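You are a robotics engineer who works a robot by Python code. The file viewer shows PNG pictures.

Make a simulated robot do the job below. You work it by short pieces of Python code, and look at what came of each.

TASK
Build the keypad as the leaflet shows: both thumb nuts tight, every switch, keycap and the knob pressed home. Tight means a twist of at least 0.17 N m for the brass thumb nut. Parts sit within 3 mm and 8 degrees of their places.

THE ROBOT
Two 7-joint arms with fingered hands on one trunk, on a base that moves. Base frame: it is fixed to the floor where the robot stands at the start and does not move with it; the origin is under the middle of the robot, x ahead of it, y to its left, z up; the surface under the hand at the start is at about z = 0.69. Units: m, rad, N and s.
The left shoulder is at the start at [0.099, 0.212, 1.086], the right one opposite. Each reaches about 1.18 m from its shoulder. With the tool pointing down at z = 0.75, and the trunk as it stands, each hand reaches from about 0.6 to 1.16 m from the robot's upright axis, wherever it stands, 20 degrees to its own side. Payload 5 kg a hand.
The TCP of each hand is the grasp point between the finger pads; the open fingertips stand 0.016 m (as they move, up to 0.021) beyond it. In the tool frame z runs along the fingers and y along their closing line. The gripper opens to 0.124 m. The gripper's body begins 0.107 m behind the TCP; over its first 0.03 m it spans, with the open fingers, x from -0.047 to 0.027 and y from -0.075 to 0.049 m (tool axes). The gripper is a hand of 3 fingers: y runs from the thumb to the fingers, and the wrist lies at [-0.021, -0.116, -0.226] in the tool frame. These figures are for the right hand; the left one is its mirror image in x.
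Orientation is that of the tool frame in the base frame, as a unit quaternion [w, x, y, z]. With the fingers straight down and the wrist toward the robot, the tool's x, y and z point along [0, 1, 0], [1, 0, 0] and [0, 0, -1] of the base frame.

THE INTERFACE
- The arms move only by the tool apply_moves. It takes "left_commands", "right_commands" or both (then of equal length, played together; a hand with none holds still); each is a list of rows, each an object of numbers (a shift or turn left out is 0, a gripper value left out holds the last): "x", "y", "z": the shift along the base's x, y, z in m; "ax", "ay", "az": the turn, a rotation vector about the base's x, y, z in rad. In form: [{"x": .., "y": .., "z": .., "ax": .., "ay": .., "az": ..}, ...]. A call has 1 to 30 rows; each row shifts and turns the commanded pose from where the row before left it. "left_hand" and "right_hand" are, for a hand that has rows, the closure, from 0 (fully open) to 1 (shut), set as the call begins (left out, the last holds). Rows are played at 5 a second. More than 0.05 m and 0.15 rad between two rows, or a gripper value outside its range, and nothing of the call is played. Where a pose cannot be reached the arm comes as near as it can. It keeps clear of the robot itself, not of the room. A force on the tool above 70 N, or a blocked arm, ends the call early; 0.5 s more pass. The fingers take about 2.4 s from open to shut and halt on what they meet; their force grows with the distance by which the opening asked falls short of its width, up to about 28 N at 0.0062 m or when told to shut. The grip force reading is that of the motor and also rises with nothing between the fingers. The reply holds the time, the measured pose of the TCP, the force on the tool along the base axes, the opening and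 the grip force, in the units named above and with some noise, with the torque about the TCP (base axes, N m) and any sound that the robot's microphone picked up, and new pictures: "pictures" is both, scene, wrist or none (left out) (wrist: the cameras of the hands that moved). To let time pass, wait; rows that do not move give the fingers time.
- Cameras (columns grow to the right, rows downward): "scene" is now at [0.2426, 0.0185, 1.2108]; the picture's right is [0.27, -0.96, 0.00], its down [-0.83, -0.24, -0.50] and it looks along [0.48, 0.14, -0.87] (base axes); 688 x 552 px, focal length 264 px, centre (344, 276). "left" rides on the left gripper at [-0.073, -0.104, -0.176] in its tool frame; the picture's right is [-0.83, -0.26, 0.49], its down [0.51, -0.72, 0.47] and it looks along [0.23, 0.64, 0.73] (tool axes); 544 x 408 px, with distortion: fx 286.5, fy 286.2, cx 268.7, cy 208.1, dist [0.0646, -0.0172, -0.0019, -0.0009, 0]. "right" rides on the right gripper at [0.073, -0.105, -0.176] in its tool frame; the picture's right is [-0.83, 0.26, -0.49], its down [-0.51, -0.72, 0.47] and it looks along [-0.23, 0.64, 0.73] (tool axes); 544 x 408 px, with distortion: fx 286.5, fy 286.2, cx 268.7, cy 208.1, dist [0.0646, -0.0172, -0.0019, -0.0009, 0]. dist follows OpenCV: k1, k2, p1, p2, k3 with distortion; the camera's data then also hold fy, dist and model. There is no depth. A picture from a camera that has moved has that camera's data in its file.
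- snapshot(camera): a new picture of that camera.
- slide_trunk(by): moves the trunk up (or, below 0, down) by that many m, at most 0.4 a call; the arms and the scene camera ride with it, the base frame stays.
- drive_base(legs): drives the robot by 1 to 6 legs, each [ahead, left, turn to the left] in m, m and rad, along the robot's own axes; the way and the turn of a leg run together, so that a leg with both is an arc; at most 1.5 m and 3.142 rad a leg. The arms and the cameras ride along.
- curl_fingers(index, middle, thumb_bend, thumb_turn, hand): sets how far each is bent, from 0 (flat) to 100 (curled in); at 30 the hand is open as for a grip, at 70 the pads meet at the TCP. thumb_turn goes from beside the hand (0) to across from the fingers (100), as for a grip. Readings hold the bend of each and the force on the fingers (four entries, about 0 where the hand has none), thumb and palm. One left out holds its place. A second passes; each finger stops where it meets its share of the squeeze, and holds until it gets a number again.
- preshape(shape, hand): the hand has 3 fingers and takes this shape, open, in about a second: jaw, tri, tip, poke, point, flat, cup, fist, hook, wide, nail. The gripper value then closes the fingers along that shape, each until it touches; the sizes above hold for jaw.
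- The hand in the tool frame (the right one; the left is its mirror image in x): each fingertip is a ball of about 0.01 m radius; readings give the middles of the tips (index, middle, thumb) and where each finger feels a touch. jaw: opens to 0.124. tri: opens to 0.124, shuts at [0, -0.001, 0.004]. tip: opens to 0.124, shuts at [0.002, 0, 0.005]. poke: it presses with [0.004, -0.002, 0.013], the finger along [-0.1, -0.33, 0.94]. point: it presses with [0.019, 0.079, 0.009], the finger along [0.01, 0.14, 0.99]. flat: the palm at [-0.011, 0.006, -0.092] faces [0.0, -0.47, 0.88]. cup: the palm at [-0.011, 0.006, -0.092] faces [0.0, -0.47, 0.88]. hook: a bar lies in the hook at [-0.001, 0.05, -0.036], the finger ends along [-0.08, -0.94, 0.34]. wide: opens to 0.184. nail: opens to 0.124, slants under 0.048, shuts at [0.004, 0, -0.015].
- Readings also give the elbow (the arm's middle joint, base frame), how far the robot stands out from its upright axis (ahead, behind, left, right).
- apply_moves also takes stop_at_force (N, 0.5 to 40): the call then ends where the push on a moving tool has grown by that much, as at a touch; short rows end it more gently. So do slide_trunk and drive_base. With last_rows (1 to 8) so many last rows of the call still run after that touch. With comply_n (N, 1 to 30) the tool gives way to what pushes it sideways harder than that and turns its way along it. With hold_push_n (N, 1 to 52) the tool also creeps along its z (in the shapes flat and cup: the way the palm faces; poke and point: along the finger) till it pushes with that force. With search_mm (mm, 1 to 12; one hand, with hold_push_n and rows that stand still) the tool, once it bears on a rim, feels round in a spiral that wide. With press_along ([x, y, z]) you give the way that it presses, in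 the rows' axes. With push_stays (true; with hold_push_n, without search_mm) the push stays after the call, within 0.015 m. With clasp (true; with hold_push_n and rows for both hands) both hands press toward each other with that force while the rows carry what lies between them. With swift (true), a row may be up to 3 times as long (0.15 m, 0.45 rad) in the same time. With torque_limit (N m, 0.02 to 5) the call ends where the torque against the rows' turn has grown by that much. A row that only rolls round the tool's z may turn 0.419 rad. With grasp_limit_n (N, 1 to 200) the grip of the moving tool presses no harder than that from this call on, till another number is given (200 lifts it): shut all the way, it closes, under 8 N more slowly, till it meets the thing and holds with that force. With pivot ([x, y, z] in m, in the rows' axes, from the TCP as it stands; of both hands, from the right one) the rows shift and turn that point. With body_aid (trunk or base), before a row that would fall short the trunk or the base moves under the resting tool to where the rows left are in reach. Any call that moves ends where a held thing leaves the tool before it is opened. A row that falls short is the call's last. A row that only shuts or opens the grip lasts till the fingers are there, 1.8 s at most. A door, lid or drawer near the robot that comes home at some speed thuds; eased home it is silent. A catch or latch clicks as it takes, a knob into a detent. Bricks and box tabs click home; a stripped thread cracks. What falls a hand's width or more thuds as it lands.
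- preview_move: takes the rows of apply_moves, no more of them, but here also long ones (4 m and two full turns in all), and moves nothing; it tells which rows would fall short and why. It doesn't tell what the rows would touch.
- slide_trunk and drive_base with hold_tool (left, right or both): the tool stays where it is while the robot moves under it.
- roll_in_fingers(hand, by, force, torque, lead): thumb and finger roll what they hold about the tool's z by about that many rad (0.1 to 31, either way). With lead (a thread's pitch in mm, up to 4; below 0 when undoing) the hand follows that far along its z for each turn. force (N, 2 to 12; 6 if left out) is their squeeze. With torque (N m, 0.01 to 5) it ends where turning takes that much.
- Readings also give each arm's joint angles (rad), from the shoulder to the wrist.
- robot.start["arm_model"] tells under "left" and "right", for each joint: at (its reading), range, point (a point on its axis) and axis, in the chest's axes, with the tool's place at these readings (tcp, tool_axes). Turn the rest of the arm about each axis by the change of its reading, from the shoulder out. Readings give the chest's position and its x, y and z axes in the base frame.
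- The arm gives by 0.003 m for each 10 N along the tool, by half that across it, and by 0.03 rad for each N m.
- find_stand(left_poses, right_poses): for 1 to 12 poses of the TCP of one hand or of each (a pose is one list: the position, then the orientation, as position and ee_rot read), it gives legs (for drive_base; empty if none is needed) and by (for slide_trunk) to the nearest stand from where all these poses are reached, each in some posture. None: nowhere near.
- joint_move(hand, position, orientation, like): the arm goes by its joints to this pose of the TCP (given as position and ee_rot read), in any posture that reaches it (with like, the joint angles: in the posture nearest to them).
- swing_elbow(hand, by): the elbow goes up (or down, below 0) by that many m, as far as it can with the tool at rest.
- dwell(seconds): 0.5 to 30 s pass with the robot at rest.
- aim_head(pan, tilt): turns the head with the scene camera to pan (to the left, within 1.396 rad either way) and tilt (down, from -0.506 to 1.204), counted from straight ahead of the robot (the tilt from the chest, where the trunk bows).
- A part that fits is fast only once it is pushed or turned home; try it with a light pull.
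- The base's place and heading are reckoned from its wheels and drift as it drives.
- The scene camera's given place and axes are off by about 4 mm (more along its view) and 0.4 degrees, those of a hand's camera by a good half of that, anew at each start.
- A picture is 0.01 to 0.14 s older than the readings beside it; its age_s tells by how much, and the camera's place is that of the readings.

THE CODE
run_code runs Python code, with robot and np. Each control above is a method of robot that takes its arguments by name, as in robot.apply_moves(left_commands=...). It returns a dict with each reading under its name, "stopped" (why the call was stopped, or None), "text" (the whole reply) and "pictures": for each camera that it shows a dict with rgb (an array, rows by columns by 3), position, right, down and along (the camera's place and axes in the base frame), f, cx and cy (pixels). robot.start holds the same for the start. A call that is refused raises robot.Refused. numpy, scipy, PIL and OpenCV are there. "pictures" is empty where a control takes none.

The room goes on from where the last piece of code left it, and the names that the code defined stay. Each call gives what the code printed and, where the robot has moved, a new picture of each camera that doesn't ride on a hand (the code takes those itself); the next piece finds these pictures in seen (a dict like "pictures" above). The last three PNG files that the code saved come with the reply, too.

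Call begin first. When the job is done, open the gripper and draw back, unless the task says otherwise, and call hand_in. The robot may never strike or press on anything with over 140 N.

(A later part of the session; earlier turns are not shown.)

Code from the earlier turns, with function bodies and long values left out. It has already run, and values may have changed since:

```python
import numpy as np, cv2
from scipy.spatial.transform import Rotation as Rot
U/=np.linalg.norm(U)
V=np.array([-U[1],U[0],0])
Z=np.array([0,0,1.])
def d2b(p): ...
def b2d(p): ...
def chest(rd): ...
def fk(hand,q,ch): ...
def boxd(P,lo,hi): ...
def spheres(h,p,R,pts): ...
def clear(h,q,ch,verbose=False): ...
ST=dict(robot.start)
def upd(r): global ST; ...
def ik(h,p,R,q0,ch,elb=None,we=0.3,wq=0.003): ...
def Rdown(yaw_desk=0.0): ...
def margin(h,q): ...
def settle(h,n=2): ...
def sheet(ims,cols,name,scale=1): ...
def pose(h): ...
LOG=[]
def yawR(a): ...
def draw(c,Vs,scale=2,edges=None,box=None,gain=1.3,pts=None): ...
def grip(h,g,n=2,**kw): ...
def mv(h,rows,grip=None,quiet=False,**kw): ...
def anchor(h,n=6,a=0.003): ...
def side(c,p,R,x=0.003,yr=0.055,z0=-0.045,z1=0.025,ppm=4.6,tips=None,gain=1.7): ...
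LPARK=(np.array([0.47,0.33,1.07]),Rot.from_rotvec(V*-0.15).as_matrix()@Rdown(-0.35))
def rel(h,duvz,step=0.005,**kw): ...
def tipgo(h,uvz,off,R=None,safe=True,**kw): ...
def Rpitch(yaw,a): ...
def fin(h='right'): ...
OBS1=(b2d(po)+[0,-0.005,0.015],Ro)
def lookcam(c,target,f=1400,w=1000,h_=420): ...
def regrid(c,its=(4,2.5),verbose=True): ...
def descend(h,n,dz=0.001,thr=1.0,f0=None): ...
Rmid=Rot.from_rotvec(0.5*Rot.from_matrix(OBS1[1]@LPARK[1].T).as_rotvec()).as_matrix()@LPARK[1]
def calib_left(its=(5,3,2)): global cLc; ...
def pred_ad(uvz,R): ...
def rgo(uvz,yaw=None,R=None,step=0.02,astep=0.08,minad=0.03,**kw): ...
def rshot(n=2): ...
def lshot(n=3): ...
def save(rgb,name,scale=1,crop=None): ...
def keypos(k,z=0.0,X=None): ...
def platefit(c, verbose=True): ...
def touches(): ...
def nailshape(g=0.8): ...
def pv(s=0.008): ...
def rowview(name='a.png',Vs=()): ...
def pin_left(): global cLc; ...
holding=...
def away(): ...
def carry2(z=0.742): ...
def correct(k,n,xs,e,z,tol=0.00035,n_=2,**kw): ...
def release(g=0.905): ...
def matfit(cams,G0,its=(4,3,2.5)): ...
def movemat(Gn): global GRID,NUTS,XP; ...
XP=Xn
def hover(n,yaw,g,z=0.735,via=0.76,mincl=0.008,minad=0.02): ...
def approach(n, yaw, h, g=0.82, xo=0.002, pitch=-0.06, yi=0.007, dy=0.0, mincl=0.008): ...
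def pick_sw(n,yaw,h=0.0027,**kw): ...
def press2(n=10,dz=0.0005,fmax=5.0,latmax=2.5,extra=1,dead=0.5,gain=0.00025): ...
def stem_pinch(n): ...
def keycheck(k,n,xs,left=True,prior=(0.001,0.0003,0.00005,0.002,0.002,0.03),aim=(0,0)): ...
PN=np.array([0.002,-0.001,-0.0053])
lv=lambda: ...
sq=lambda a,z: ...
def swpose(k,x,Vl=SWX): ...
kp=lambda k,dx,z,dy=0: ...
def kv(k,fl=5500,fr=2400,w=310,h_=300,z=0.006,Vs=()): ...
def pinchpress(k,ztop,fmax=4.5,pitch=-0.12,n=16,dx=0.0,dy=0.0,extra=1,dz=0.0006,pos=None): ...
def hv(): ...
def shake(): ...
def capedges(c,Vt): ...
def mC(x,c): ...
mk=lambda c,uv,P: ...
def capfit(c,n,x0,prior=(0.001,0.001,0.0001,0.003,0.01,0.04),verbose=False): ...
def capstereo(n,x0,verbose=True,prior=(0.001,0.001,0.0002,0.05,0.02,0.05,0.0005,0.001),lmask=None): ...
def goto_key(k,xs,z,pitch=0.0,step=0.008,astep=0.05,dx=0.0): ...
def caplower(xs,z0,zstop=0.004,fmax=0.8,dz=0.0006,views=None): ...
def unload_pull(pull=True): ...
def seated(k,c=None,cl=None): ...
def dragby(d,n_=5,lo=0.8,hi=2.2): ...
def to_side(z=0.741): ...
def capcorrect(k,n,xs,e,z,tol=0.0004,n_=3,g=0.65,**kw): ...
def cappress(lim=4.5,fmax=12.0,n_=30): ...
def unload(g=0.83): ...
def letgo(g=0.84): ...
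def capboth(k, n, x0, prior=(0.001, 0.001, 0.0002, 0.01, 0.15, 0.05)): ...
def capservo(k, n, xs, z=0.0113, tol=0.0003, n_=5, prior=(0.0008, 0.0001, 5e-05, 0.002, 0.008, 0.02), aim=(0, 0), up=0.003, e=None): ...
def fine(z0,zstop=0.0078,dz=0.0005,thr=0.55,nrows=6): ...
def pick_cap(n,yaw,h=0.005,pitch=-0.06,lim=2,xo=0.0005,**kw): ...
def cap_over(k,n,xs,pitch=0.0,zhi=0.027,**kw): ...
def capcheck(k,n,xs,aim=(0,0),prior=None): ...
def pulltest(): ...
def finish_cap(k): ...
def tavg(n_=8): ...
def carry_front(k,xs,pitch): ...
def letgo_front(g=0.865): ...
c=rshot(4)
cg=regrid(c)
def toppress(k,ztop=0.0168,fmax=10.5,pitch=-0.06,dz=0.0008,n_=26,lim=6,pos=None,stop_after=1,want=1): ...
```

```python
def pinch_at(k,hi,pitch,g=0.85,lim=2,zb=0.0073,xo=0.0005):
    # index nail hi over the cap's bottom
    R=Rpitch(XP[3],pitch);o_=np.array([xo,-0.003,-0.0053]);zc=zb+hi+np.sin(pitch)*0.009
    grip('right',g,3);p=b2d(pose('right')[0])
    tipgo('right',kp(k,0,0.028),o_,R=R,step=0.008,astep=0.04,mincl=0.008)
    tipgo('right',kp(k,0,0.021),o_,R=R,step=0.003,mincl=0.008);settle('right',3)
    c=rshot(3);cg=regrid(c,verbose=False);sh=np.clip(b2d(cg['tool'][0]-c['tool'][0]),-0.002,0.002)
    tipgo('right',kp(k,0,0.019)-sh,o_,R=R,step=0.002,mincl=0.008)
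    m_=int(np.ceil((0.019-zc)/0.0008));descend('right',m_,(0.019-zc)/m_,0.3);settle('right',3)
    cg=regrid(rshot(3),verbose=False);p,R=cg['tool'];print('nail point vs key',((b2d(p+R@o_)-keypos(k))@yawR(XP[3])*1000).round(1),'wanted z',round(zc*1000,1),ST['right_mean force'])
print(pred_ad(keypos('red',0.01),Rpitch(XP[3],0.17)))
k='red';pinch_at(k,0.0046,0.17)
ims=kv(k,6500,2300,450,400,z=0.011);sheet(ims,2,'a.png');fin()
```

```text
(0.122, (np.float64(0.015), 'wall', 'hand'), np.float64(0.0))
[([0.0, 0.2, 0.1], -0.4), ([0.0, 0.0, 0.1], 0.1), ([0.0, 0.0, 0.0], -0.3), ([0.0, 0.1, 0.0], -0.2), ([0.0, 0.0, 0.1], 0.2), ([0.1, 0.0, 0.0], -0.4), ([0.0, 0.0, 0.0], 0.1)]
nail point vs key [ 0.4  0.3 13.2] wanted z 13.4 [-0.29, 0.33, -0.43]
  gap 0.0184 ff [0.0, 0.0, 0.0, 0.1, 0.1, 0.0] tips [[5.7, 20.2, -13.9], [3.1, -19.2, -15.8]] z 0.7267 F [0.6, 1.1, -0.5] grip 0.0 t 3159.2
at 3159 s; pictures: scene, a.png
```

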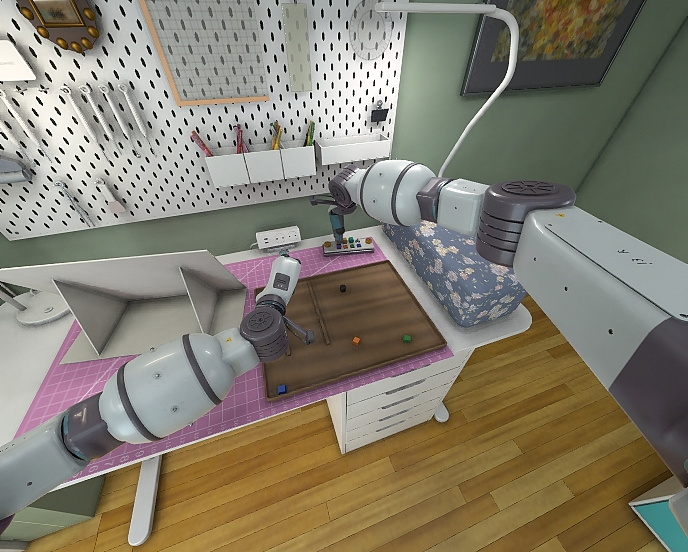

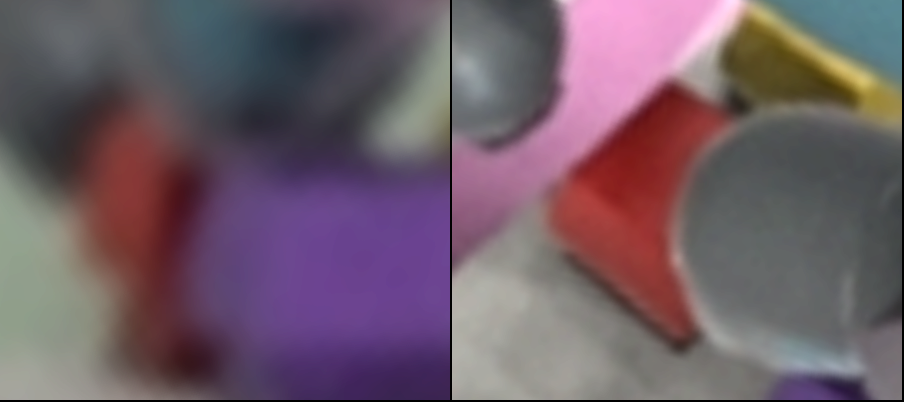

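```python
grip('right',1.0,10,grasp_limit_n=2);grip('right',1.0,4);fin();print(touches(),b2d(np.array(ST['right_mean force'])).round(1))
ims=kv(k,6500,2300,380,340,z=0.011)
for i in range(4):
    r=mv('right',[dict(z=0.0008)]+[dict(z=0)]*5);print(b2d(np.array(ST['right_mean force'])).round(1),np.array(ST['right_finger forces'])[[0,4]],touches());ims+=kv(k,6500,2300,380,340,z=0.011)
    if r['stopped'] or min(np.array(ST['right_finger forces'])[[0,4]])<0.3: break
sheet(ims[0::2]+ims[1::2],len(ims)//2,'a.png')
```

```text
gap 0.0088 ff [2.2, 0.1, 0.0, 0.0, 1.7, 0.0] tips [[5.3, 13.9, -13.4], [1.6, -16.8, -16.5]] z 0.7267 F [-0.2, 0.4, 0.3] grip 1.9 t 3162.7
[[-0.0013, 0.0056, -0.0067], None, [-0.0028, -0.0092, -0.0056]] [ 0.5 -0.1 -0.1]
[0.2 0.2 0.2] [2.  1.8] [[-0.0012, 0.0066, -0.0056], None, [-0.0028, -0.0091, -0.0054]]
[0.2 0.2 0. ] [1.9 1.7] [[-0.0014, 0.006, -0.0068], None, [-0.0029, -0.0091, -0.0052]]
[ 0.5 -0.1  0.2] [1.8 1.9] [[-0.001, 0.0058, -0.0057], None, [-0.0038, -0.0087, -0.0058]]
[-0.   0.2 -0.1] [1.8 1.9] [[-0.0006, 0.0061, -0.0062], None, [-0.0032, -0.0096, -0.0055]]
at 3168 s; pictures: scene, a.png
```

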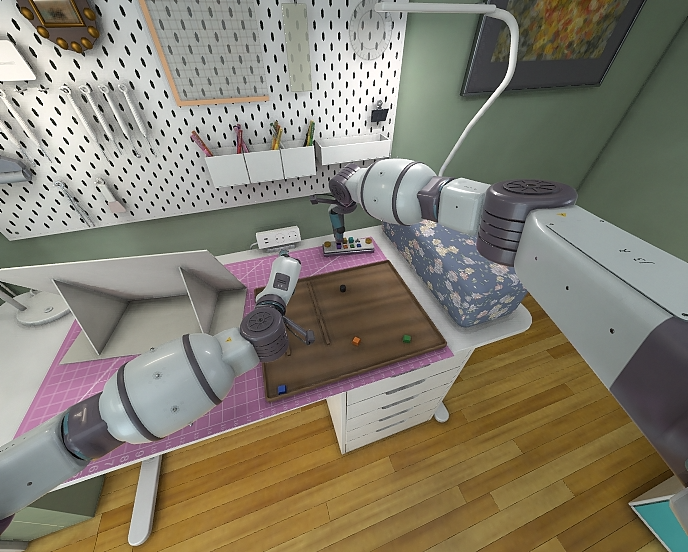

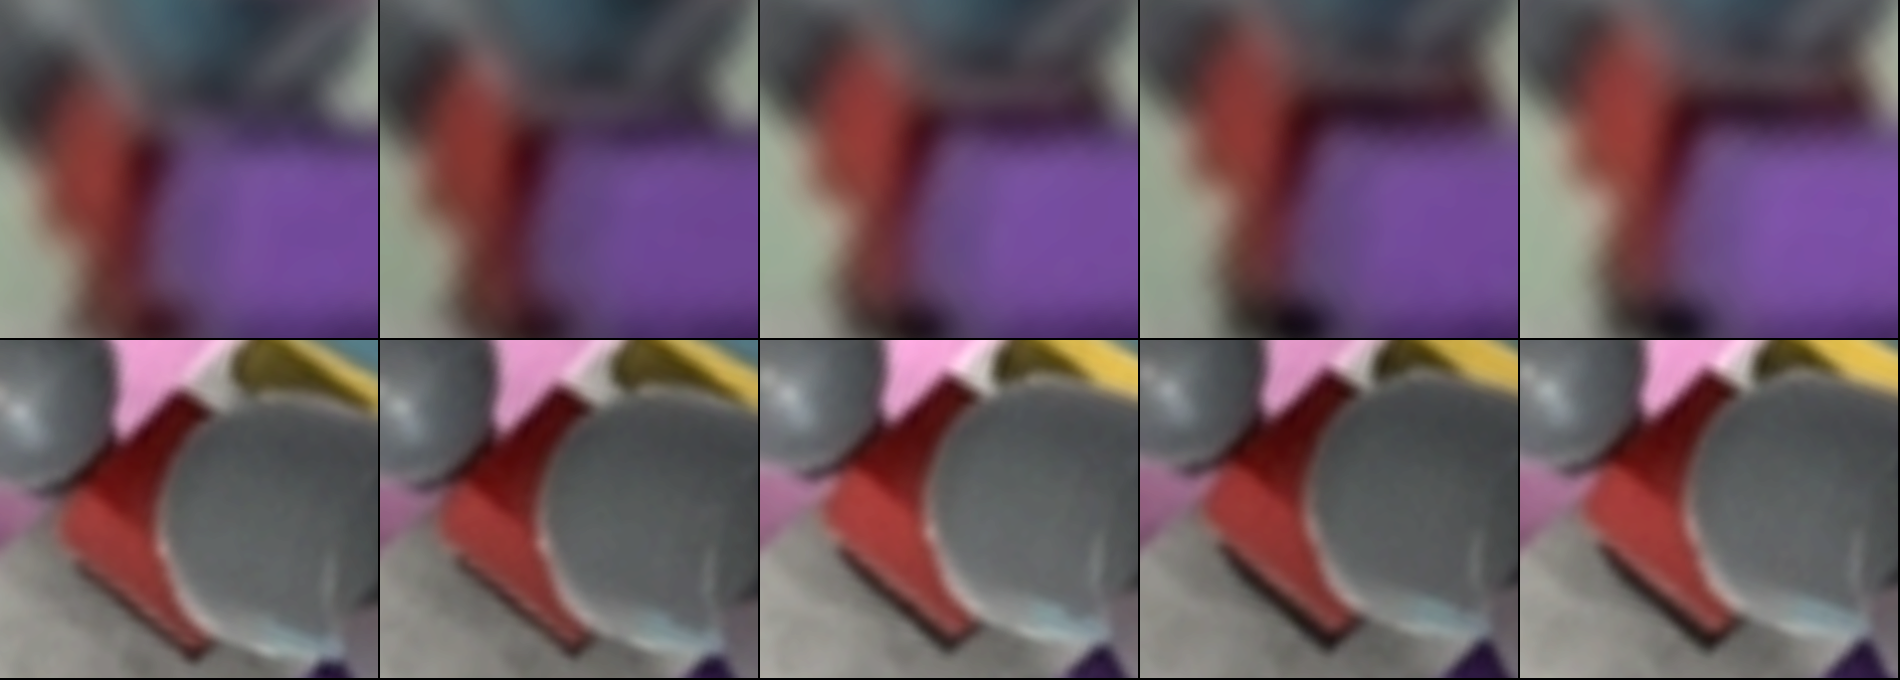

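```python
zf,hit,F=fine(0.0105,zstop=0.006,dz=0.0006)
sn=cappress(lim=3.5,fmax=4.8,n_=8);print('snap',sn)
sheet(kv(k,6500,2300,450,400,z=0.011),2,'a.png')
```

```text
cap z 9.9 [ 0.07 -0.02 -0.21] [1.9 1.9]
  cap z 9.3 [ 0.23 -0.13 -0.18] [2.  1.7]
  cap z 8.7 [ 0.26 -0.02  0.06] [2.  1.8]
  cap z 8.1 [ 0.3   0.2  -0.04] [1.9 1.7]
  cap z 7.5 [0.53 0.09 0.37] [2.1 2.1]
  cap z 6.9 [-0.13  0.47  0.33] [1.9 2. ]
  cap z 6.3 [0.6  0.17 1.95] [3.  2.4]
  dz -0.8 z 0.7272 [0.6 0.2 3.4] [4.6 0.  4.5] [[-1.0, 6.0, -6.0], [-2.0, -10.0, -6.0]]
  dz -1.6 z 0.7272 [ 0.4 -0.1  3.8] [4.7 0.1 4.5] [[-1.0, 6.0, -6.0], [-2.0, -8.0, -5.0]]
  dz -2.4 z 0.7270 [ 0.5 -0.2  4.9] [4.9 0.  5. ] [[-1.0, 6.0, -5.0], [-2.0, -9.0, -6.0]]
snap False
at 3182 s; pictures: scene, a.png
```

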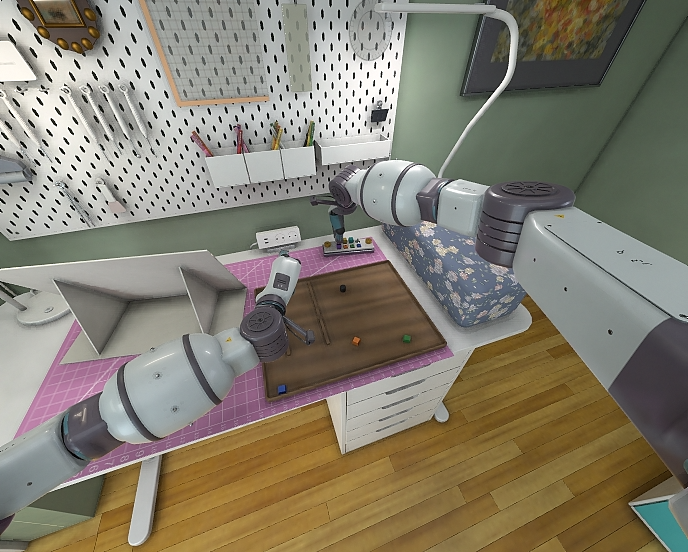

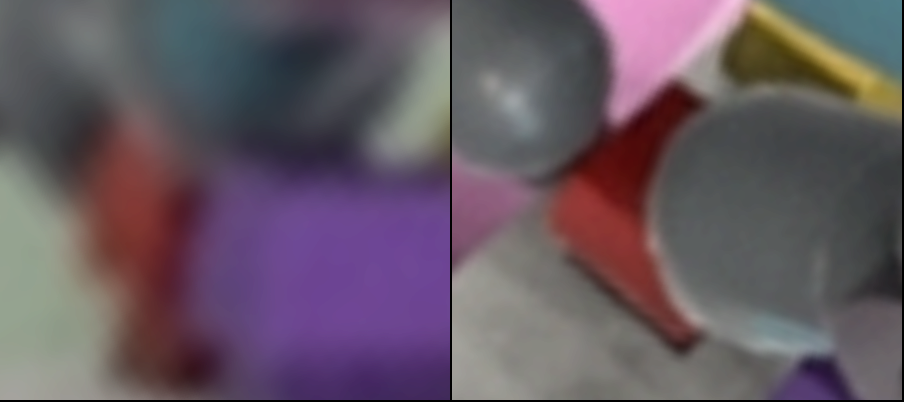

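```python
unload();grip('right',1.0,2,grasp_limit_n=2.5)
mv('right',[dict(z=0.0015)]*7+[dict(z=0)]*4);holding(0.7);print(touches());ims=kv(k,6500,2300,450,400,z=0.013)
mv('right',[dict(z=-0.001)]*4+[dict(z=0)]*2);ims+=kv(k,6500,2300,450,400,z=0.013)
zf,hit,F=fine(0.0135,zstop=0.0055,dz=0.0007,nrows=4,thr=0.8)
ims+=kv(k,6500,2300,450,400,z=0.013)
if zf<0.0085: sn=cappress(lim=3.5,fmax=4.8,n_=8);print('snap',sn)
sheet(ims[0::2]+ims[1::2],3,'a.png')
```

```text
unloaded [0.2 0.2 0.2]
[[-0.0007, 0.0055, -0.0061], None, [-0.0031, -0.0089, -0.0048]]
  cap z 12.8 [ 0.14 -0.05 -0.18] [2.2 2.3]
  cap z 12.1 [ 0.07  0.19 -0.01] [2.2 2.4]
  cap z 11.4 [0.1  0.2  0.12] [2.3 2.4]
  cap z 10.7 [-0.11  0.02  0.08] [2.2 2.2]
  cap z 10.0 [ 0.27 -0.16  0.35] [2.9 2.4]
  cap z 9.3 [ 0.29 -0.46  0.33] [2.9 2.2]
  cap z 8.6 [ 0.2  -0.4  -0.09] [2.8 2.3]
  cap z 7.9 [ 0.3  -0.01  0.09] [2.6 2.5]
  cap z 7.2 [-0.13 -0.07  0.43] [2.7 2.5]
  cap z 6.5 [0.17 0.42 1.76] [3.3 3.1]
  dz -0.8 z 0.7270 [ 0.2 -0.1  2.3] [3.8 0.  3.7] [[-1.0, 6.0, -5.0], [-2.0, -9.0, -6.0]]
  dz -1.6 z 0.7264 [ 0.1 -0.2  4. ] [4.2 0.  4.5] [[1.0, 6.0, -7.0], [-2.0, -10.0, -6.0]]
  dz -2.4 z 0.7264 [-0.3 -0.1  3.7] [4.  0.  4.5] [[0.0, 6.0, -7.0], [-2.0, -10.0, -6.0]]
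  dz -3.2 z 0.7262 [ 0.1 -0.   5.1] [4.8 0.  5.3] [[-1.0, 6.0, -6.0], [-3.0, -9.0, -6.0]]
snap False
at 3204 s; pictures: scene, a.png
```

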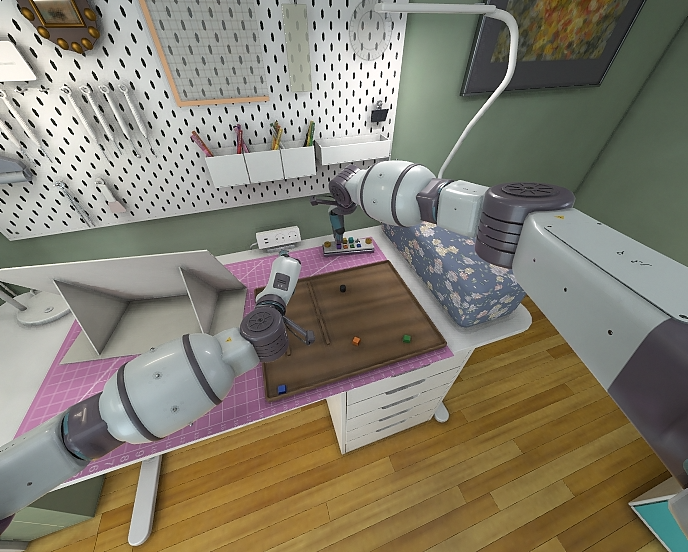

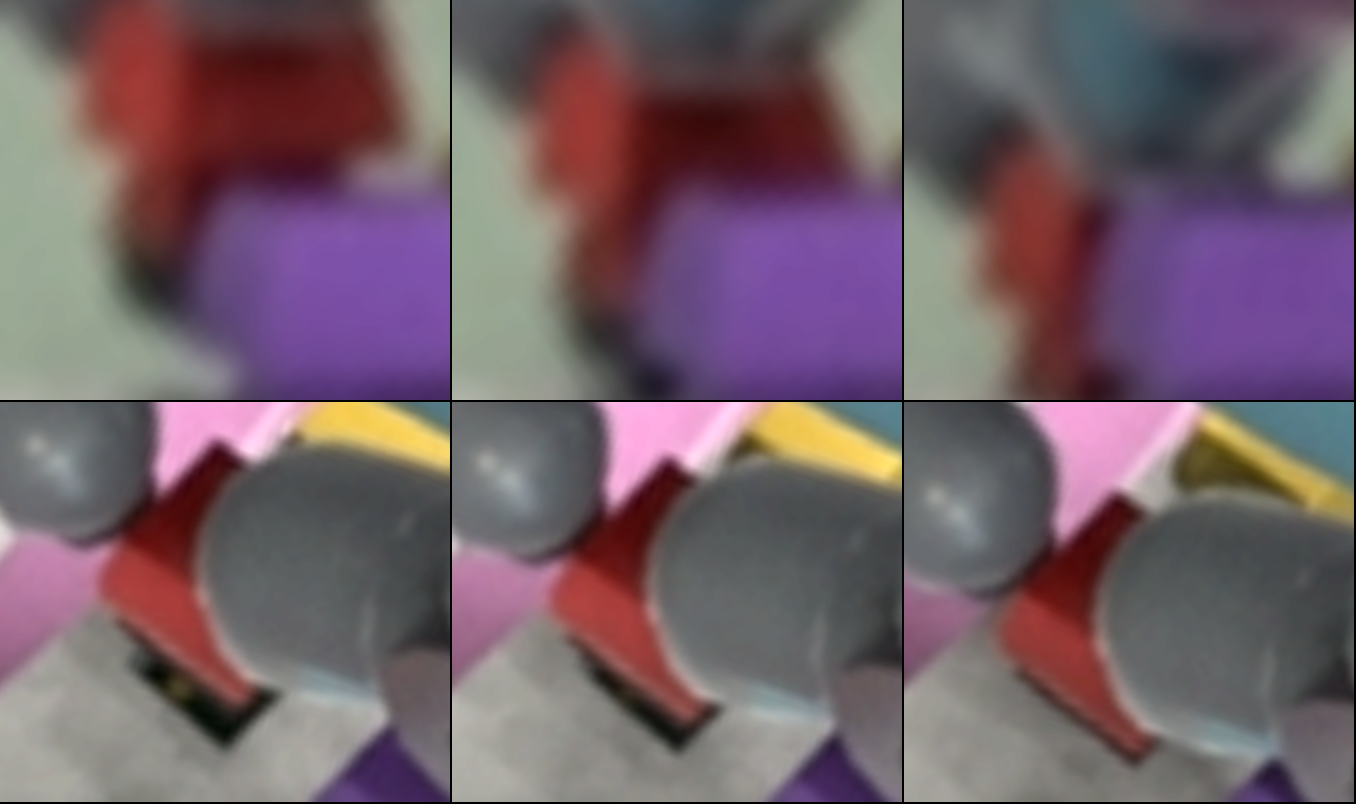

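```python
unload();grip('right',1.0,2,grasp_limit_n=2.0)
mv('right',[dict(z=0.0009)]*2+[dict(z=0)]*3);grip('right',0.89,5);fin();rel('right',[0,0,0.012],0.003)
snd=toppress('red',want=1,fmax=18,dz=0.001,n_=30,lim=8)
sheet(kv(k,6500,2300,450,400,z=0.011),2,'a.png')
```

```text
unloaded [-0.2  0.3  0.5]
  gap 0.0133 ff [0.0, 0.0, 0.1, 0.0, 0.0, 0.1] tips [[5.5, 17.6, -14.2], [3.0, -17.9, -16.3]] z 0.7297 F [-0.2, 0.2, -0.5] grip 0.1 t 3210.3
  dz -1.0 z 0.7313 [ 0.   0.3 -0. ] [0.  0.1 0. ] [[6.0, 6.0, -14.0], [3.0, -9.0, -16.0]]
  dz -1.9 z 0.7310 [-0.   0.   0.4] [0. 0. 0.] [[6.0, 6.0, -14.0], [3.0, -9.0, -16.0]]
  dz -2.9 z 0.7308 [-0.1 -0.1  1. ] [0. 0. 0.] [[6.0, 6.0, -14.0], [3.0, -9.0, -16.0]]
  dz -3.9 z 0.7306 [ 0.4 -0.4  3. ] [0.  0.  0.1] [[7.0, 6.0, -15.0], [3.0, -9.0, -16.0]]
  dz -4.9 z 0.7304 [0.2 0.1 3.3] [0.1 0.1 0.1] [[7.0, 6.0, -15.0], [3.0, -9.0, -16.0]]
  dz -5.9 z 0.7302 [0.5 0.2 4.6] [0.1 0.  0. ] [[7.0, 6.0, -15.0], [3.0, -9.0, -16.0]]
  dz -6.9 z 0.7283 [ 0.5 -0.5  6.3] [0.1 0.  0. ] [[7.0, 6.0, -15.0], [3.0, -9.0, -16.0]]
  dz -7.9 z 0.7282 [ 0.3 -0.7  7.9] [0.1 0.  0. ] [[7.0, 6.0, -15.0], [3.0, -9.0, -16.0]]
  dz -8.9 z 0.7281 [ 1.   0.4 10. ] [0.  0.  0.1] [[7.0, 6.0, -15.0], [3.0, -9.0, -16.0]]
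  dz -9.9 z 0.7281 [ 0.2 -0.2  9.9] [0. 0. 0.] [[7.0, 6.0, -15.0], [3.0, -9.0, -16.0]]
  dz -10.9 z 0.7280 [-0.1 -0.7 11.2] [0.  0.1 0. ] [[7.0, 6.0, -15.0], [3.0, -9.0, -16.0]]
  dz -11.9 z 0.7278 [ 0.1 -0.2 12.7] [0.1 0.  0. ] [[7.0, 6.0, -15.0], [3.0, -9.0, -16.0]]
  (pose off by 0.0097 0.003 )
  dz -3.3 z 0.7286 [-0.2  0.2 14.2] [0. 0. 0.] [[7.0, 4.0, -16.0], [3.0, -9.0, -16.0]]
  dz -4.3 z 0.7285 [-0.5 -0.9 16. ] [0. 0. 0.] [[7.0, 6.0, -15.0], [3.0, -9.0, -16.0]]
  dz -5.3 z 0.7284 [ 0.1 -0.4 17.2] [0.  0.1 0. ] [[7.0, 6.0, -16.0], [3.0, -9.0, -16.0]]
  dz -6.3 z 0.7283 [ 0.2  0.2 18.8] [0.  0.  0.1] [[7.0, 6.0, -16.0], [3.0, -9.0, -16.0]]
  (pose off by 0.0081 0.004 )
unloaded [ 0.3 -0.2  0.2]
red []
at 3242 s; pictures: scene, a.png
```

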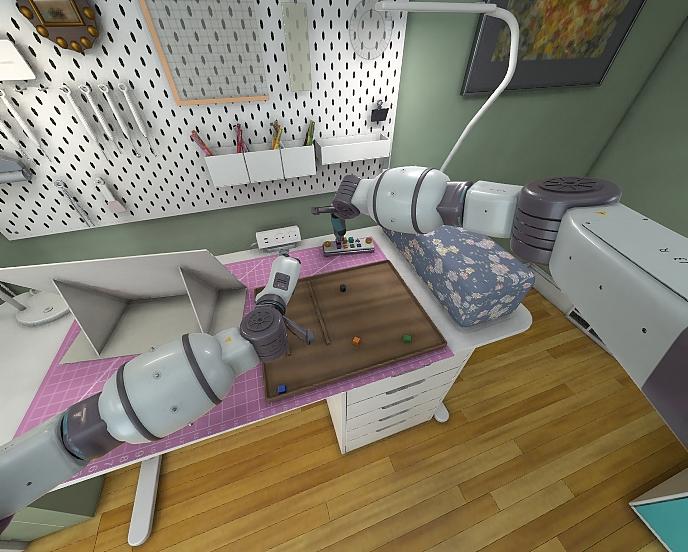

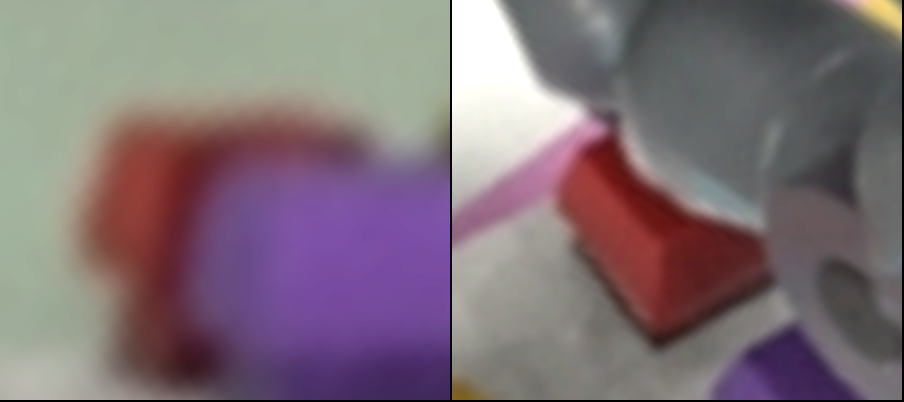

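```python
away();anchor('right',6);settle('right',3);cg=regrid(rshot(3));print(platefit(cg),XP)
print(LPARK,Rmid,OBS1)
```

```text
  regrid n 197 tool shift [ 0.37  0.36 -0.43] rot [ 0.   0.4 -1.2]
fit n 19 med|e| 0.05 inl 1.00 [ 0.8202 -0.1839  0.719  -0.1825]
[ 0.8202 -0.1839  0.719  -0.1825] [ 0.8203 -0.1839  0.719  -0.1825]
(array([0.47, 0.33, 1.07]), array([[ 0.0227,  0.9897,  0.1417],
       [ 0.9984, -0.0297,  0.0475],
       [ 0.0512,  0.1404, -0.9888]])) [[ 0.0156  0.8768  0.4806]
 [ 0.972  -0.1261  0.1984]
 [ 0.2345  0.464  -0.8542]] (array([0.7615, 0.0058, 0.7908]), array([[-0.0557,  0.6563,  0.7525],
       [ 0.9164, -0.2655,  0.2993],
       [ 0.3963,  0.7062, -0.5867]]))
at 3248 s; pictures: scene
```

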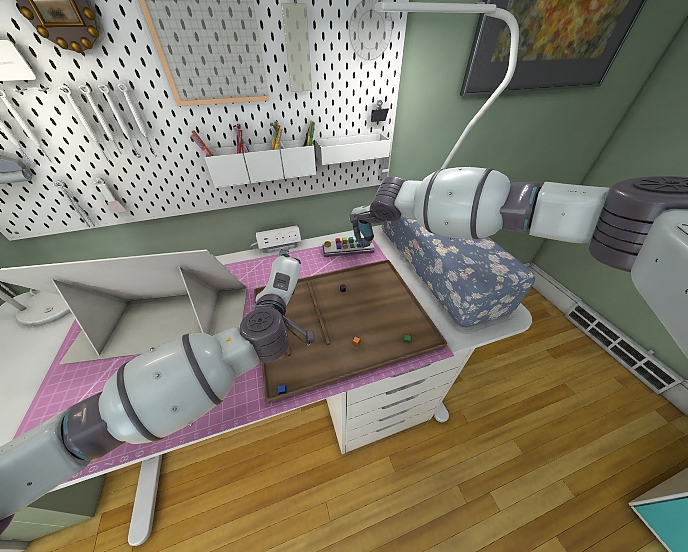

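```python
def Rleft(head,tilt):
    # left tool pointing along heading (desk), tilted down, pinch line level, camera side up
    z=np.cos(tilt)*(np.cos(head)*U+np.sin(head)*V)-np.sin(tilt)*Z;y=-np.sin(head)*U+np.cos(head)*V;return np.array([np.cross(y,z),y,z]).T
def ikpath(h,uvz,R,n=8,q=None,p0=None,R0_=None):
    ch=chest(ST);q=np.array(ST[h+'_joint angles']) if q is None else q
    if p0 is None: p0,R0_=pose(h)
    dr=Rot.from_matrix(R@R0_.T).as_rotvec()
    for t in np.linspace(0,1,n+1)[1:]: q,e=ik(h,p0+(d2b(uvz)-p0)*t,Rot.from_rotvec(dr*t).as_matrix()@R0_,q,ch,wq=0.02)
    p,RR,pts=fk(h,q,ch);return q,e,spheres(h,p,RR,pts),clear(h,q,ch,True),pts
for P_ in ([0.54,-0.13],[0.50,-0.13],[0.56,-0.17]):
  for head in (-1.25,-1.57,-1.85):
    qr,er,(Sr,rr,nr),cr,pr=ikpath('right',[*P_,0.725],Rdown(head+np.pi))
    for tilt in (0.52,0.65):
        ql,el,(Sl,rl,nl),cl_,pl=ikpath('left',[*P_,0.715],Rleft(head,tilt))
        M=np.linalg.norm(Sr[:,None]-Sl[None],axis=2)-rr[:,None]-rl[None]
        for i,a in enumerate(nr):
            for j,b in enumerate(nl):
                if 'tip' in (a,b): M[i,j]=9
        i,j=np.unravel_index(M.argmin(),M.shape);low=min((b2d(s)[2]-r_-0.708,nn) for s,r_,nn in zip(Sl,rl,nl) if nn in('fore','hand','upper') and b2d(s)[0]>0.34-r_)
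        print(P_,head,tilt,'R',round(er,3),round(margin('right',qr),2),qr.round(1),cr,'| L',round(el,3),round(margin('left',ql),2),ql.round(1),cl_,(round(low[0],3),low[1]),'|',round(M.min(),3),nr[i],nl[j])
```

```text
[0.54, -0.13] -1.25 0.52 R 0.0 0.77 [ 1.8  0.8 -1.5  1.5  2.  -1.2 -1.4] (np.float64(0.04), 'bolster', 'fore') | L 0.0 0.62 [ 1.   0.3 -0.9  1.9 -0.2 -0.9  1.9] (np.float64(0.114), 'stand', 'fore') (np.float64(-0.019), 'fore') | -0.014 fing hand
[0.54, -0.13] -1.25 0.65 R 0.0 0.77 [ 1.8  0.8 -1.5  1.5  2.  -1.2 -1.4] (np.float64(0.04), 'bolster', 'fore') | L 0.0 0.61 [ 1.   0.3 -0.9  1.9 -0.1 -1.   1.8] (np.float64(0.127), 'stand', 'fore') (np.float64(-0.001), 'fore') | -0.019 fing hand
[0.54, -0.13] -1.57 0.52 R 0.0 0.86 [ 1.9  0.9 -1.6  1.7  2.  -1.  -1.1] (np.float64(0.041), 'bolster', 'fore') | L 0.0 0.69 [ 1.1  0.4 -1.   1.8  0.3 -0.6  1.7] (np.float64(0.059), 'stand', 'fore') (np.float64(0.003), 'fore') | -0.014 fing hand
[0.54, -0.13] -1.57 0.65 R 0.0 0.86 [ 1.9  0.9 -1.6  1.7  2.  -1.  -1.1] (np.float64(0.041), 'bolster', 'fore') | L 0.0 0.67 [ 1.2  0.4 -1.   1.8  0.3 -0.8  1.6] (np.float64(0.073), 'stand', 'fore') (np.float64(0.017), 'fore') | -0.019 fing hand
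[0.54, -0.13] -1.85 0.52 R 0.0 0.77 [ 1.9  1.  -1.6  1.7  1.8 -0.8 -0.8] (np.float64(0.047), 'bolster', 'fore') | L 0.0 0.81 [ 1.4  0.5 -1.3  1.7  0.8 -0.4  1.4] (np.float64(0.027), 'stand', 'fore') (np.float64(0.012), 'hand') | -0.014 fing hand
[0.54, -0.13] -1.85 0.65 R 0.0 0.77 [ 1.9  1.  -1.6  1.7  1.8 -0.8 -0.8] (np.float64(0.047), 'bolster', 'fore') | L 0.0 0.77 [ 1.4  0.5 -1.2  1.7  0.7 -0.5  1.3] (np.float64(0.041), 'stand', 'fore') (np.float64(0.022), 'hand') | -0.019 fing hand
[0.5, -0.13] -1.25 0.52 R 0.0 0.82 [ 1.9  0.9 -1.5  1.7  2.  -1.2 -1.4] (np.float64(0.041), 'bolster', 'fore') | L 0.0 0.55 [ 0.9  0.3 -0.9  2.  -0.2 -0.9  2. ] (np.float64(0.146), 'stand', 'fore') (np.float64(0.012), 'hand') | -0.014 fing hand
[0.5, -0.13] -1.25 0.65 R 0.0 0.82 [ 1.9  0.9 -1.5  1.7  2.  -1.2 -1.4] (np.float64(0.041), 'bolster', 'fore') | L 0.0 0.54 [ 0.9  0.3 -1.   2.  -0.2 -1.1  1.9] (np.float64(0.145), 'stand', 'fore') (np.float64(0.022), 'hand') | -0.019 fing hand
[0.5, -0.13] -1.57 0.52 R 0.0 0.75 [ 1.9  1.  -1.6  1.8  1.9 -1.  -1.1] (np.float64(0.044), 'bolster', 'fore') | L 0.0 0.6 [ 1.1  0.4 -1.   1.9  0.2 -0.7  1.7] (np.float64(0.095), 'stand', 'fore') (np.float64(-0.002), 'fore') | -0.014 fing hand
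[0.5, -0.13] -1.57 0.65 R 0.0 0.75 [ 1.9  1.  -1.6  1.8  1.9 -1.  -1.1] (np.float64(0.044), 'bolster', 'fore') | L 0.0 0.58 [ 1.1  0.4 -1.   1.9  0.2 -0.8  1.7] (np.float64(0.098), 'stand', 'fore') (np.float64(0.009), 'fore') | -0.019 fing hand
[0.5, -0.13] -1.85 0.52 R 0.0 0.66 [ 1.9  1.  -1.7  1.9  1.8 -0.8 -0.7] (np.float64(0.051), 'bolster', 'fore') | L 0.0 0.71 [ 1.3  0.5 -1.3  1.8  0.7 -0.4  1.4] (np.float64(0.039), 'stand', 'fore') (np.float64(0.012), 'hand') | -0.014 fing hand
[0.5, -0.13] -1.85 0.65 R 0.0 0.66 [ 1.9  1.  -1.7  1.9  1.8 -0.8 -0.7] (np.float64(0.051), 'bolster', 'fore') | L 0.0 0.68 [ 1.3  0.5 -1.2  1.8  0.6 -0.6  1.4] (np.float64(0.046), 'stand', 'fore') (np.float64(0.022), 'hand') | -0.019 fing hand
[0.56, -0.17] -1.25 0.52 R 0.0 0.71 [ 1.8  0.9 -1.5  1.5  2.  -1.3 -1.5] (np.float64(0.035), 'bolster', 'fore') | L 0.0 0.59 [ 1.   0.2 -0.9  1.8 -0.2 -0.9  1.9] (np.float64(0.142), 'stand', 'fore') (np.float64(-0.019), 'fore') | -0.014 fing hand
[0.56, -0.17] -1.25 0.65 R 0.0 0.71 [ 1.8  0.9 -1.5  1.5  2.  -1.3 -1.5] (np.float64(0.035), 'bolster', 'fore') | L 0.0 0.57 [ 1.   0.2 -0.9  1.8 -0.1 -1.   1.8] (np.float64(0.138), 'stand', 'fore') (np.float64(0.0), 'fore') | -0.019 fing hand
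[0.56, -0.17] -1.57 0.52 R 0.0 0.86 [ 1.8  0.9 -1.5  1.6  2.  -1.1 -1.2] (np.float64(0.038), 'bolster', 'fore') | L 0.0 0.73 [ 1.2  0.3 -1.   1.7  0.3 -0.6  1.7] (np.float64(0.092), 'stand', 'fore') (np.float64(0.001), 'fore') | -0.014 fing hand
[0.56, -0.17] -1.57 0.65 R 0.0 0.86 [ 1.8  0.9 -1.5  1.6  2.  -1.1 -1.2] (np.float64(0.038), 'bolster', 'fore') | L 0.0 0.71 [ 1.2  0.3 -1.   1.7  0.3 -0.8  1.6] (np.float64(0.092), 'stand', 'fore') (np.float64(0.011), 'fore') | -0.019 fing hand
[0.56, -0.17] -1.85 0.52 R 0.0 0.85 [ 1.9  1.  -1.6  1.7  1.9 -0.9 -0.9] (np.float64(0.039), 'bolster', 'fore') | L 0.0 0.83 [ 1.4  0.4 -1.3  1.6  0.8 -0.4  1.3] (np.float64(0.036), 'stand', 'fore') (np.float64(0.012), 'hand') | -0.014 fing hand
[0.56, -0.17] -1.85 0.65 R 0.0 0.85 [ 1.9  1.  -1.6  1.7  1.9 -0.9 -0.9] (np.float64(0.039), 'bolster', 'fore') | L 0.0 0.8 [ 1.4  0.4 -1.2  1.6  0.8 -0.6  1.3] (np.float64(0.041), 'stand', 'fore') (np.float64(0.022), 'hand') | -0.019 fing hand
at 3248 s; pictures: none, as the robot has not moved
```

```python
rgo([0.74,-0.17,0.765],R=Rpitch(0.5,0.0),step=0.015,mincl=0.008,minad=0.02)
upd(robot.preshape(shape='tip',hand='right'));grip('right',0.85,4,grasp_limit_n=6);print(ST['right_fingertips'],ST['right_finger_gap'],ST['right_bend'])
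rgo([0.735,-0.15,0.755],R=Rpitch(1.0,0.0),step=0.015,mincl=0.008,minad=0.02);anchor('right',4);settle('right',3)
calib_left();cl=lshot(6);c=rshot(3);p,R=pose('right')
im=side(cl,p,R,x=0.003,yr=0.10,z0=-0.16,z1=0.03,ppm=4.6,tips=np.array(ST['right_fingertips']),gain=1.5)
sheet([im,cv2.resize(c['rgb'],None,fx=1.7,fy=1.7)],2,'a.png')
```

```text
[[0.0027, 0.0193, 0.0048], [-0.0125, -0.0049, -0.0554], [0.0002, -0.0194, 0.0031]] 0.0199 [63.0, 93.0, 64.0, 100.0]
left cal n 119 [ 1.5  4.4 -1.9 -2.9  1.6  1. ] 0.12131729571592752
at 3258 s; pictures: scene, a.png
```

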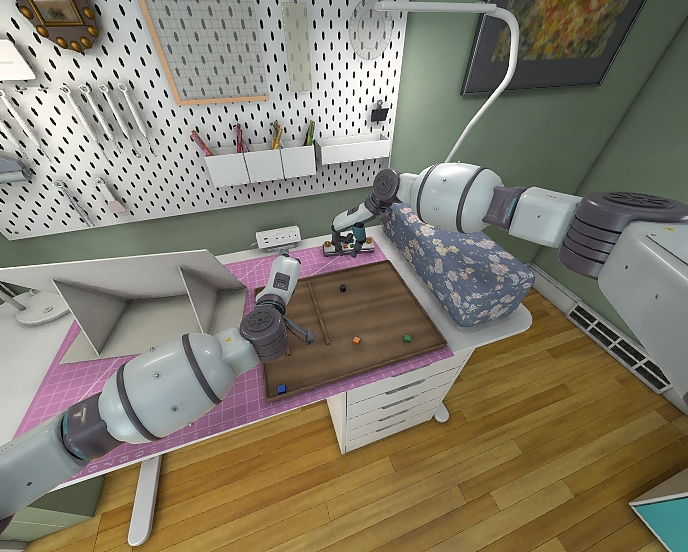

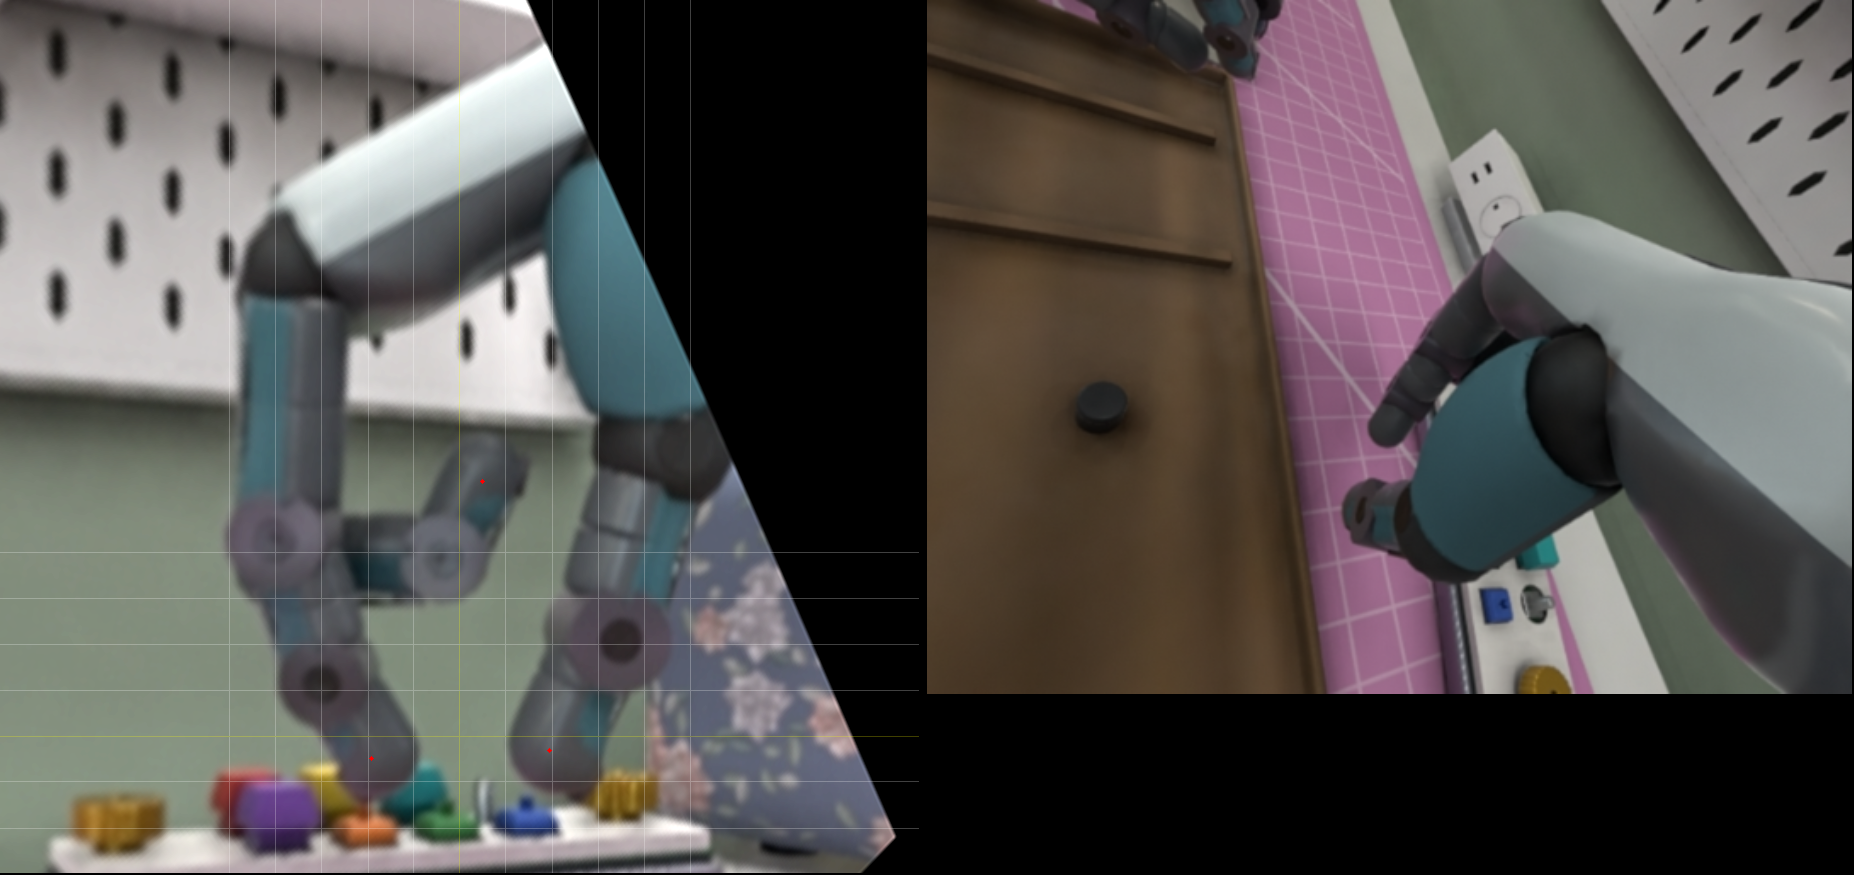

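```python
def lowc(Sl,rl,nl):
    Sd=b2d(Sl);d=boxd(Sd,[0.335,-0.62,0],[1,1.2,0.709])-rl;d[[i for i,a in enumerate(nl) if a=='tip']]=9;i=d.argmin();return round(float(d[i]),3),nl[i]
for P_ in ([0.54,-0.13],[0.52,-0.16],[0.50,-0.10]):
  for head in (-1.4,-1.57,-1.75):
    for tilt,zz in ((0.32,0.745),(0.32,0.755),(0.55,0.712)):
        ql,el,(Sl,rl,nl),cl_,pl=ikpath('left',[*P_,zz],Rleft(head,tilt))
        q2,e2=ik('left',d2b([*P_,zz]),Rleft(head,tilt),ql,chest(ST),elb=pl[3]+[0,0,0.08],wq=0.002);p_,R_,pts=fk('left',q2,chest(ST))
        print(P_,head,tilt,zz,'L',round(el,3),round(margin('left',ql),2),cl_,lowc(Sl,rl,nl),b2d(pl[3]).round(2),'| elbow up',lowc(*spheres('left',p_,R_,pts)),clear('left',q2,chest(ST),True),round(margin('left',q2),2))
```

```text
[0.54, -0.13] -1.4 0.32 0.745 L 0.0 0.64 (np.float64(0.088), 'stand', 'fore') (-0.01, 'fore') [0.16 0.44 0.72] | elbow up (-0.008, 'fore') (np.float64(0.088), 'stand', 'fore') 0.64
[0.54, -0.13] -1.4 0.32 0.755 L 0.0 0.63 (np.float64(0.09), 'stand', 'fore') (-0.006, 'fore') [0.16 0.44 0.72] | elbow up (-0.002, 'fore') (np.float64(0.09), 'stand', 'fore') 0.63
[0.54, -0.13] -1.4 0.55 0.712 L 0.0 0.64 (np.float64(0.089), 'stand', 'fore') (-0.01, 'fing') [0.18 0.43 0.73] | elbow up (-0.01, 'fing') (np.float64(0.089), 'stand', 'fore') 0.64
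[0.54, -0.13] -1.57 0.32 0.745 L 0.0 0.69 (np.float64(0.056), 'stand', 'fore') (-0.008, 'fore') [0.2  0.47 0.76] | elbow up (0.006, 'fore') (np.float64(0.056), 'stand', 'fore') 0.69
[0.54, -0.13] -1.57 0.32 0.755 L 0.0 0.68 (np.float64(0.058), 'stand', 'fore') (-0.002, 'fore') [0.2  0.47 0.76] | elbow up (0.013, 'fore') (np.float64(0.058), 'stand', 'fore') 0.68
[0.54, -0.13] -1.57 0.55 0.712 L 0.0 0.69 (np.float64(0.062), 'stand', 'fore') (-0.01, 'fing') [0.22 0.46 0.76] | elbow up (-0.01, 'fing') (np.float64(0.062), 'stand', 'fore') 0.69
[0.54, -0.13] -1.75 0.32 0.745 L 0.0 0.77 (np.float64(0.022), 'stand', 'fore') (0.014, 'fing') [0.26 0.5  0.82] | elbow up (0.014, 'fing') (np.float64(0.022), 'stand', 'fore') 0.7
[0.54, -0.13] -1.75 0.32 0.755 L 0.0 0.76 (np.float64(0.022), 'stand', 'fore') (0.023, 'fore') [0.26 0.5  0.82] | elbow up (0.024, 'fing') (np.float64(0.022), 'stand', 'fore') 0.75
[0.54, -0.13] -1.75 0.55 0.712 L 0.0 0.76 (np.float64(0.039), 'stand', 'fore') (-0.01, 'fing') [0.26 0.49 0.81] | elbow up (-0.01, 'fing') (np.float64(0.039), 'stand', 'fore') 0.76
[0.52, -0.16] -1.4 0.32 0.745 L 0.0 0.64 (np.float64(0.105), 'stand', 'fore') (-0.004, 'fore') [0.15 0.41 0.71] | elbow up (-0.005, 'fore') (np.float64(0.105), 'stand', 'fore') 0.64
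[0.52, -0.16] -1.4 0.32 0.755 L 0.0 0.62 (np.float64(0.105), 'stand', 'fore') (0.0, 'fore') [0.15 0.41 0.71] | elbow up (-0.001, 'fore') (np.float64(0.105), 'stand', 'fore') 0.62
[0.52, -0.16] -1.4 0.55 0.712 L 0.0 0.64 (np.float64(0.122), 'stand', 'fore') (-0.01, 'fing') [0.17 0.41 0.72] | elbow up (-0.01, 'fing') (np.float64(0.122), 'stand', 'fore') 0.64
[0.52, -0.16] -1.57 0.32 0.745 L 0.0 0.68 (np.float64(0.077), 'stand', 'fore') (-0.013, 'fore') [0.19 0.44 0.74] | elbow up (-0.002, 'fore') (np.float64(0.077), 'stand', 'fore') 0.68
[0.52, -0.16] -1.57 0.32 0.755 L 0.0 0.67 (np.float64(0.077), 'stand', 'fore') (-0.006, 'fore') [0.19 0.45 0.74] | elbow up (0.005, 'fore') (np.float64(0.077), 'stand', 'fore') 0.67
[0.52, -0.16] -1.57 0.55 0.712 L 0.0 0.68 (np.float64(0.095), 'stand', 'fore') (-0.01, 'fing') [0.21 0.44 0.75] | elbow up (-0.01, 'fing') (np.float64(0.095), 'stand', 'fore') 0.68
[0.52, -0.16] -1.75 0.32 0.745 L 0.0 0.76 (np.float64(0.054), 'stand', 'fore') (0.007, 'fore') [0.25 0.48 0.8 ] | elbow up (0.014, 'fing') (np.float64(0.054), 'stand', 'fore') 0.76
[0.52, -0.16] -1.75 0.32 0.755 L 0.0 0.74 (np.float64(0.055), 'stand', 'fore') (0.014, 'fore') [0.25 0.48 0.8 ] | elbow up (0.024, 'fing') (np.float64(0.055), 'stand', 'fore') 0.74
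[0.52, -0.16] -1.75 0.55 0.712 L 0.0 0.74 (np.float64(0.072), 'stand', 'fore') (-0.01, 'fing') [0.25 0.46 0.79] | elbow up (-0.01, 'fing') (np.float64(0.072), 'stand', 'fore') 0.74
[0.5, -0.1] -1.4 0.32 0.745 L 0.0 0.53 (np.float64(0.112), 'stand', 'hand') (0.014, 'fing') [0.13 0.47 0.72] | elbow up (0.011, 'fore') (np.float64(0.112), 'stand', 'hand') 0.53
[0.5, -0.1] -1.4 0.32 0.755 L 0.0 0.51 (np.float64(0.112), 'stand', 'hand') (0.018, 'fore') [0.13 0.47 0.72] | elbow up (0.015, 'fore') (np.float64(0.112), 'stand', 'hand') 0.51
[0.5, -0.1] -1.4 0.55 0.712 L 0.0 0.53 (np.float64(0.124), 'stand', 'hand') (-0.01, 'fing') [0.15 0.47 0.73] | elbow up (-0.01, 'fing') (np.float64(0.124), 'stand', 'hand') 0.53
[0.5, -0.1] -1.57 0.32 0.745 L 0.0 0.58 (np.float64(0.096), 'stand', 'hand') (-0.0, 'fore') [0.17 0.51 0.76] | elbow up (0.007, 'fore') (np.float64(0.096), 'stand', 'hand') 0.58
[0.5, -0.1] -1.57 0.32 0.755 L 0.0 0.56 (np.float64(0.096), 'stand', 'hand') (0.005, 'fore') [0.17 0.51 0.76] | elbow up (0.014, 'fore') (np.float64(0.096), 'stand', 'hand') 0.56
[0.5, -0.1] -1.57 0.55 0.712 L 0.0 0.57 (np.float64(0.1), 'stand', 'fore') (-0.01, 'fing') [0.19 0.5  0.76] | elbow up (-0.01, 'fing') (np.float64(0.1), 'stand', 'fore') 0.57
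[0.5, -0.1] -1.75 0.32 0.745 L 0.0 0.65 (np.float64(0.061), 'stand', 'fore') (0.014, 'fore') [0.23 0.53 0.81] | elbow up (0.014, 'fing') (np.float64(0.061), 'stand', 'fore') 0.65
[0.5, -0.1] -1.75 0.32 0.755 L 0.0 0.64 (np.float64(0.063), 'stand', 'fore') (0.02, 'fore') [0.23 0.54 0.82] | elbow up (0.024, 'fing') (np.float64(0.063), 'stand', 'fore') 0.64
[0.5, -0.1] -1.75 0.55 0.712 L 0.0 0.64 (np.float64(0.065), 'stand', 'fore') (-0.01, 'fing') [0.23 0.52 0.81] | elbow up (-0.01, 'fing') (np.float64(0.065), 'stand', 'fore') 0.64
at 3258 s; pictures: none, as the robot has not moved
```

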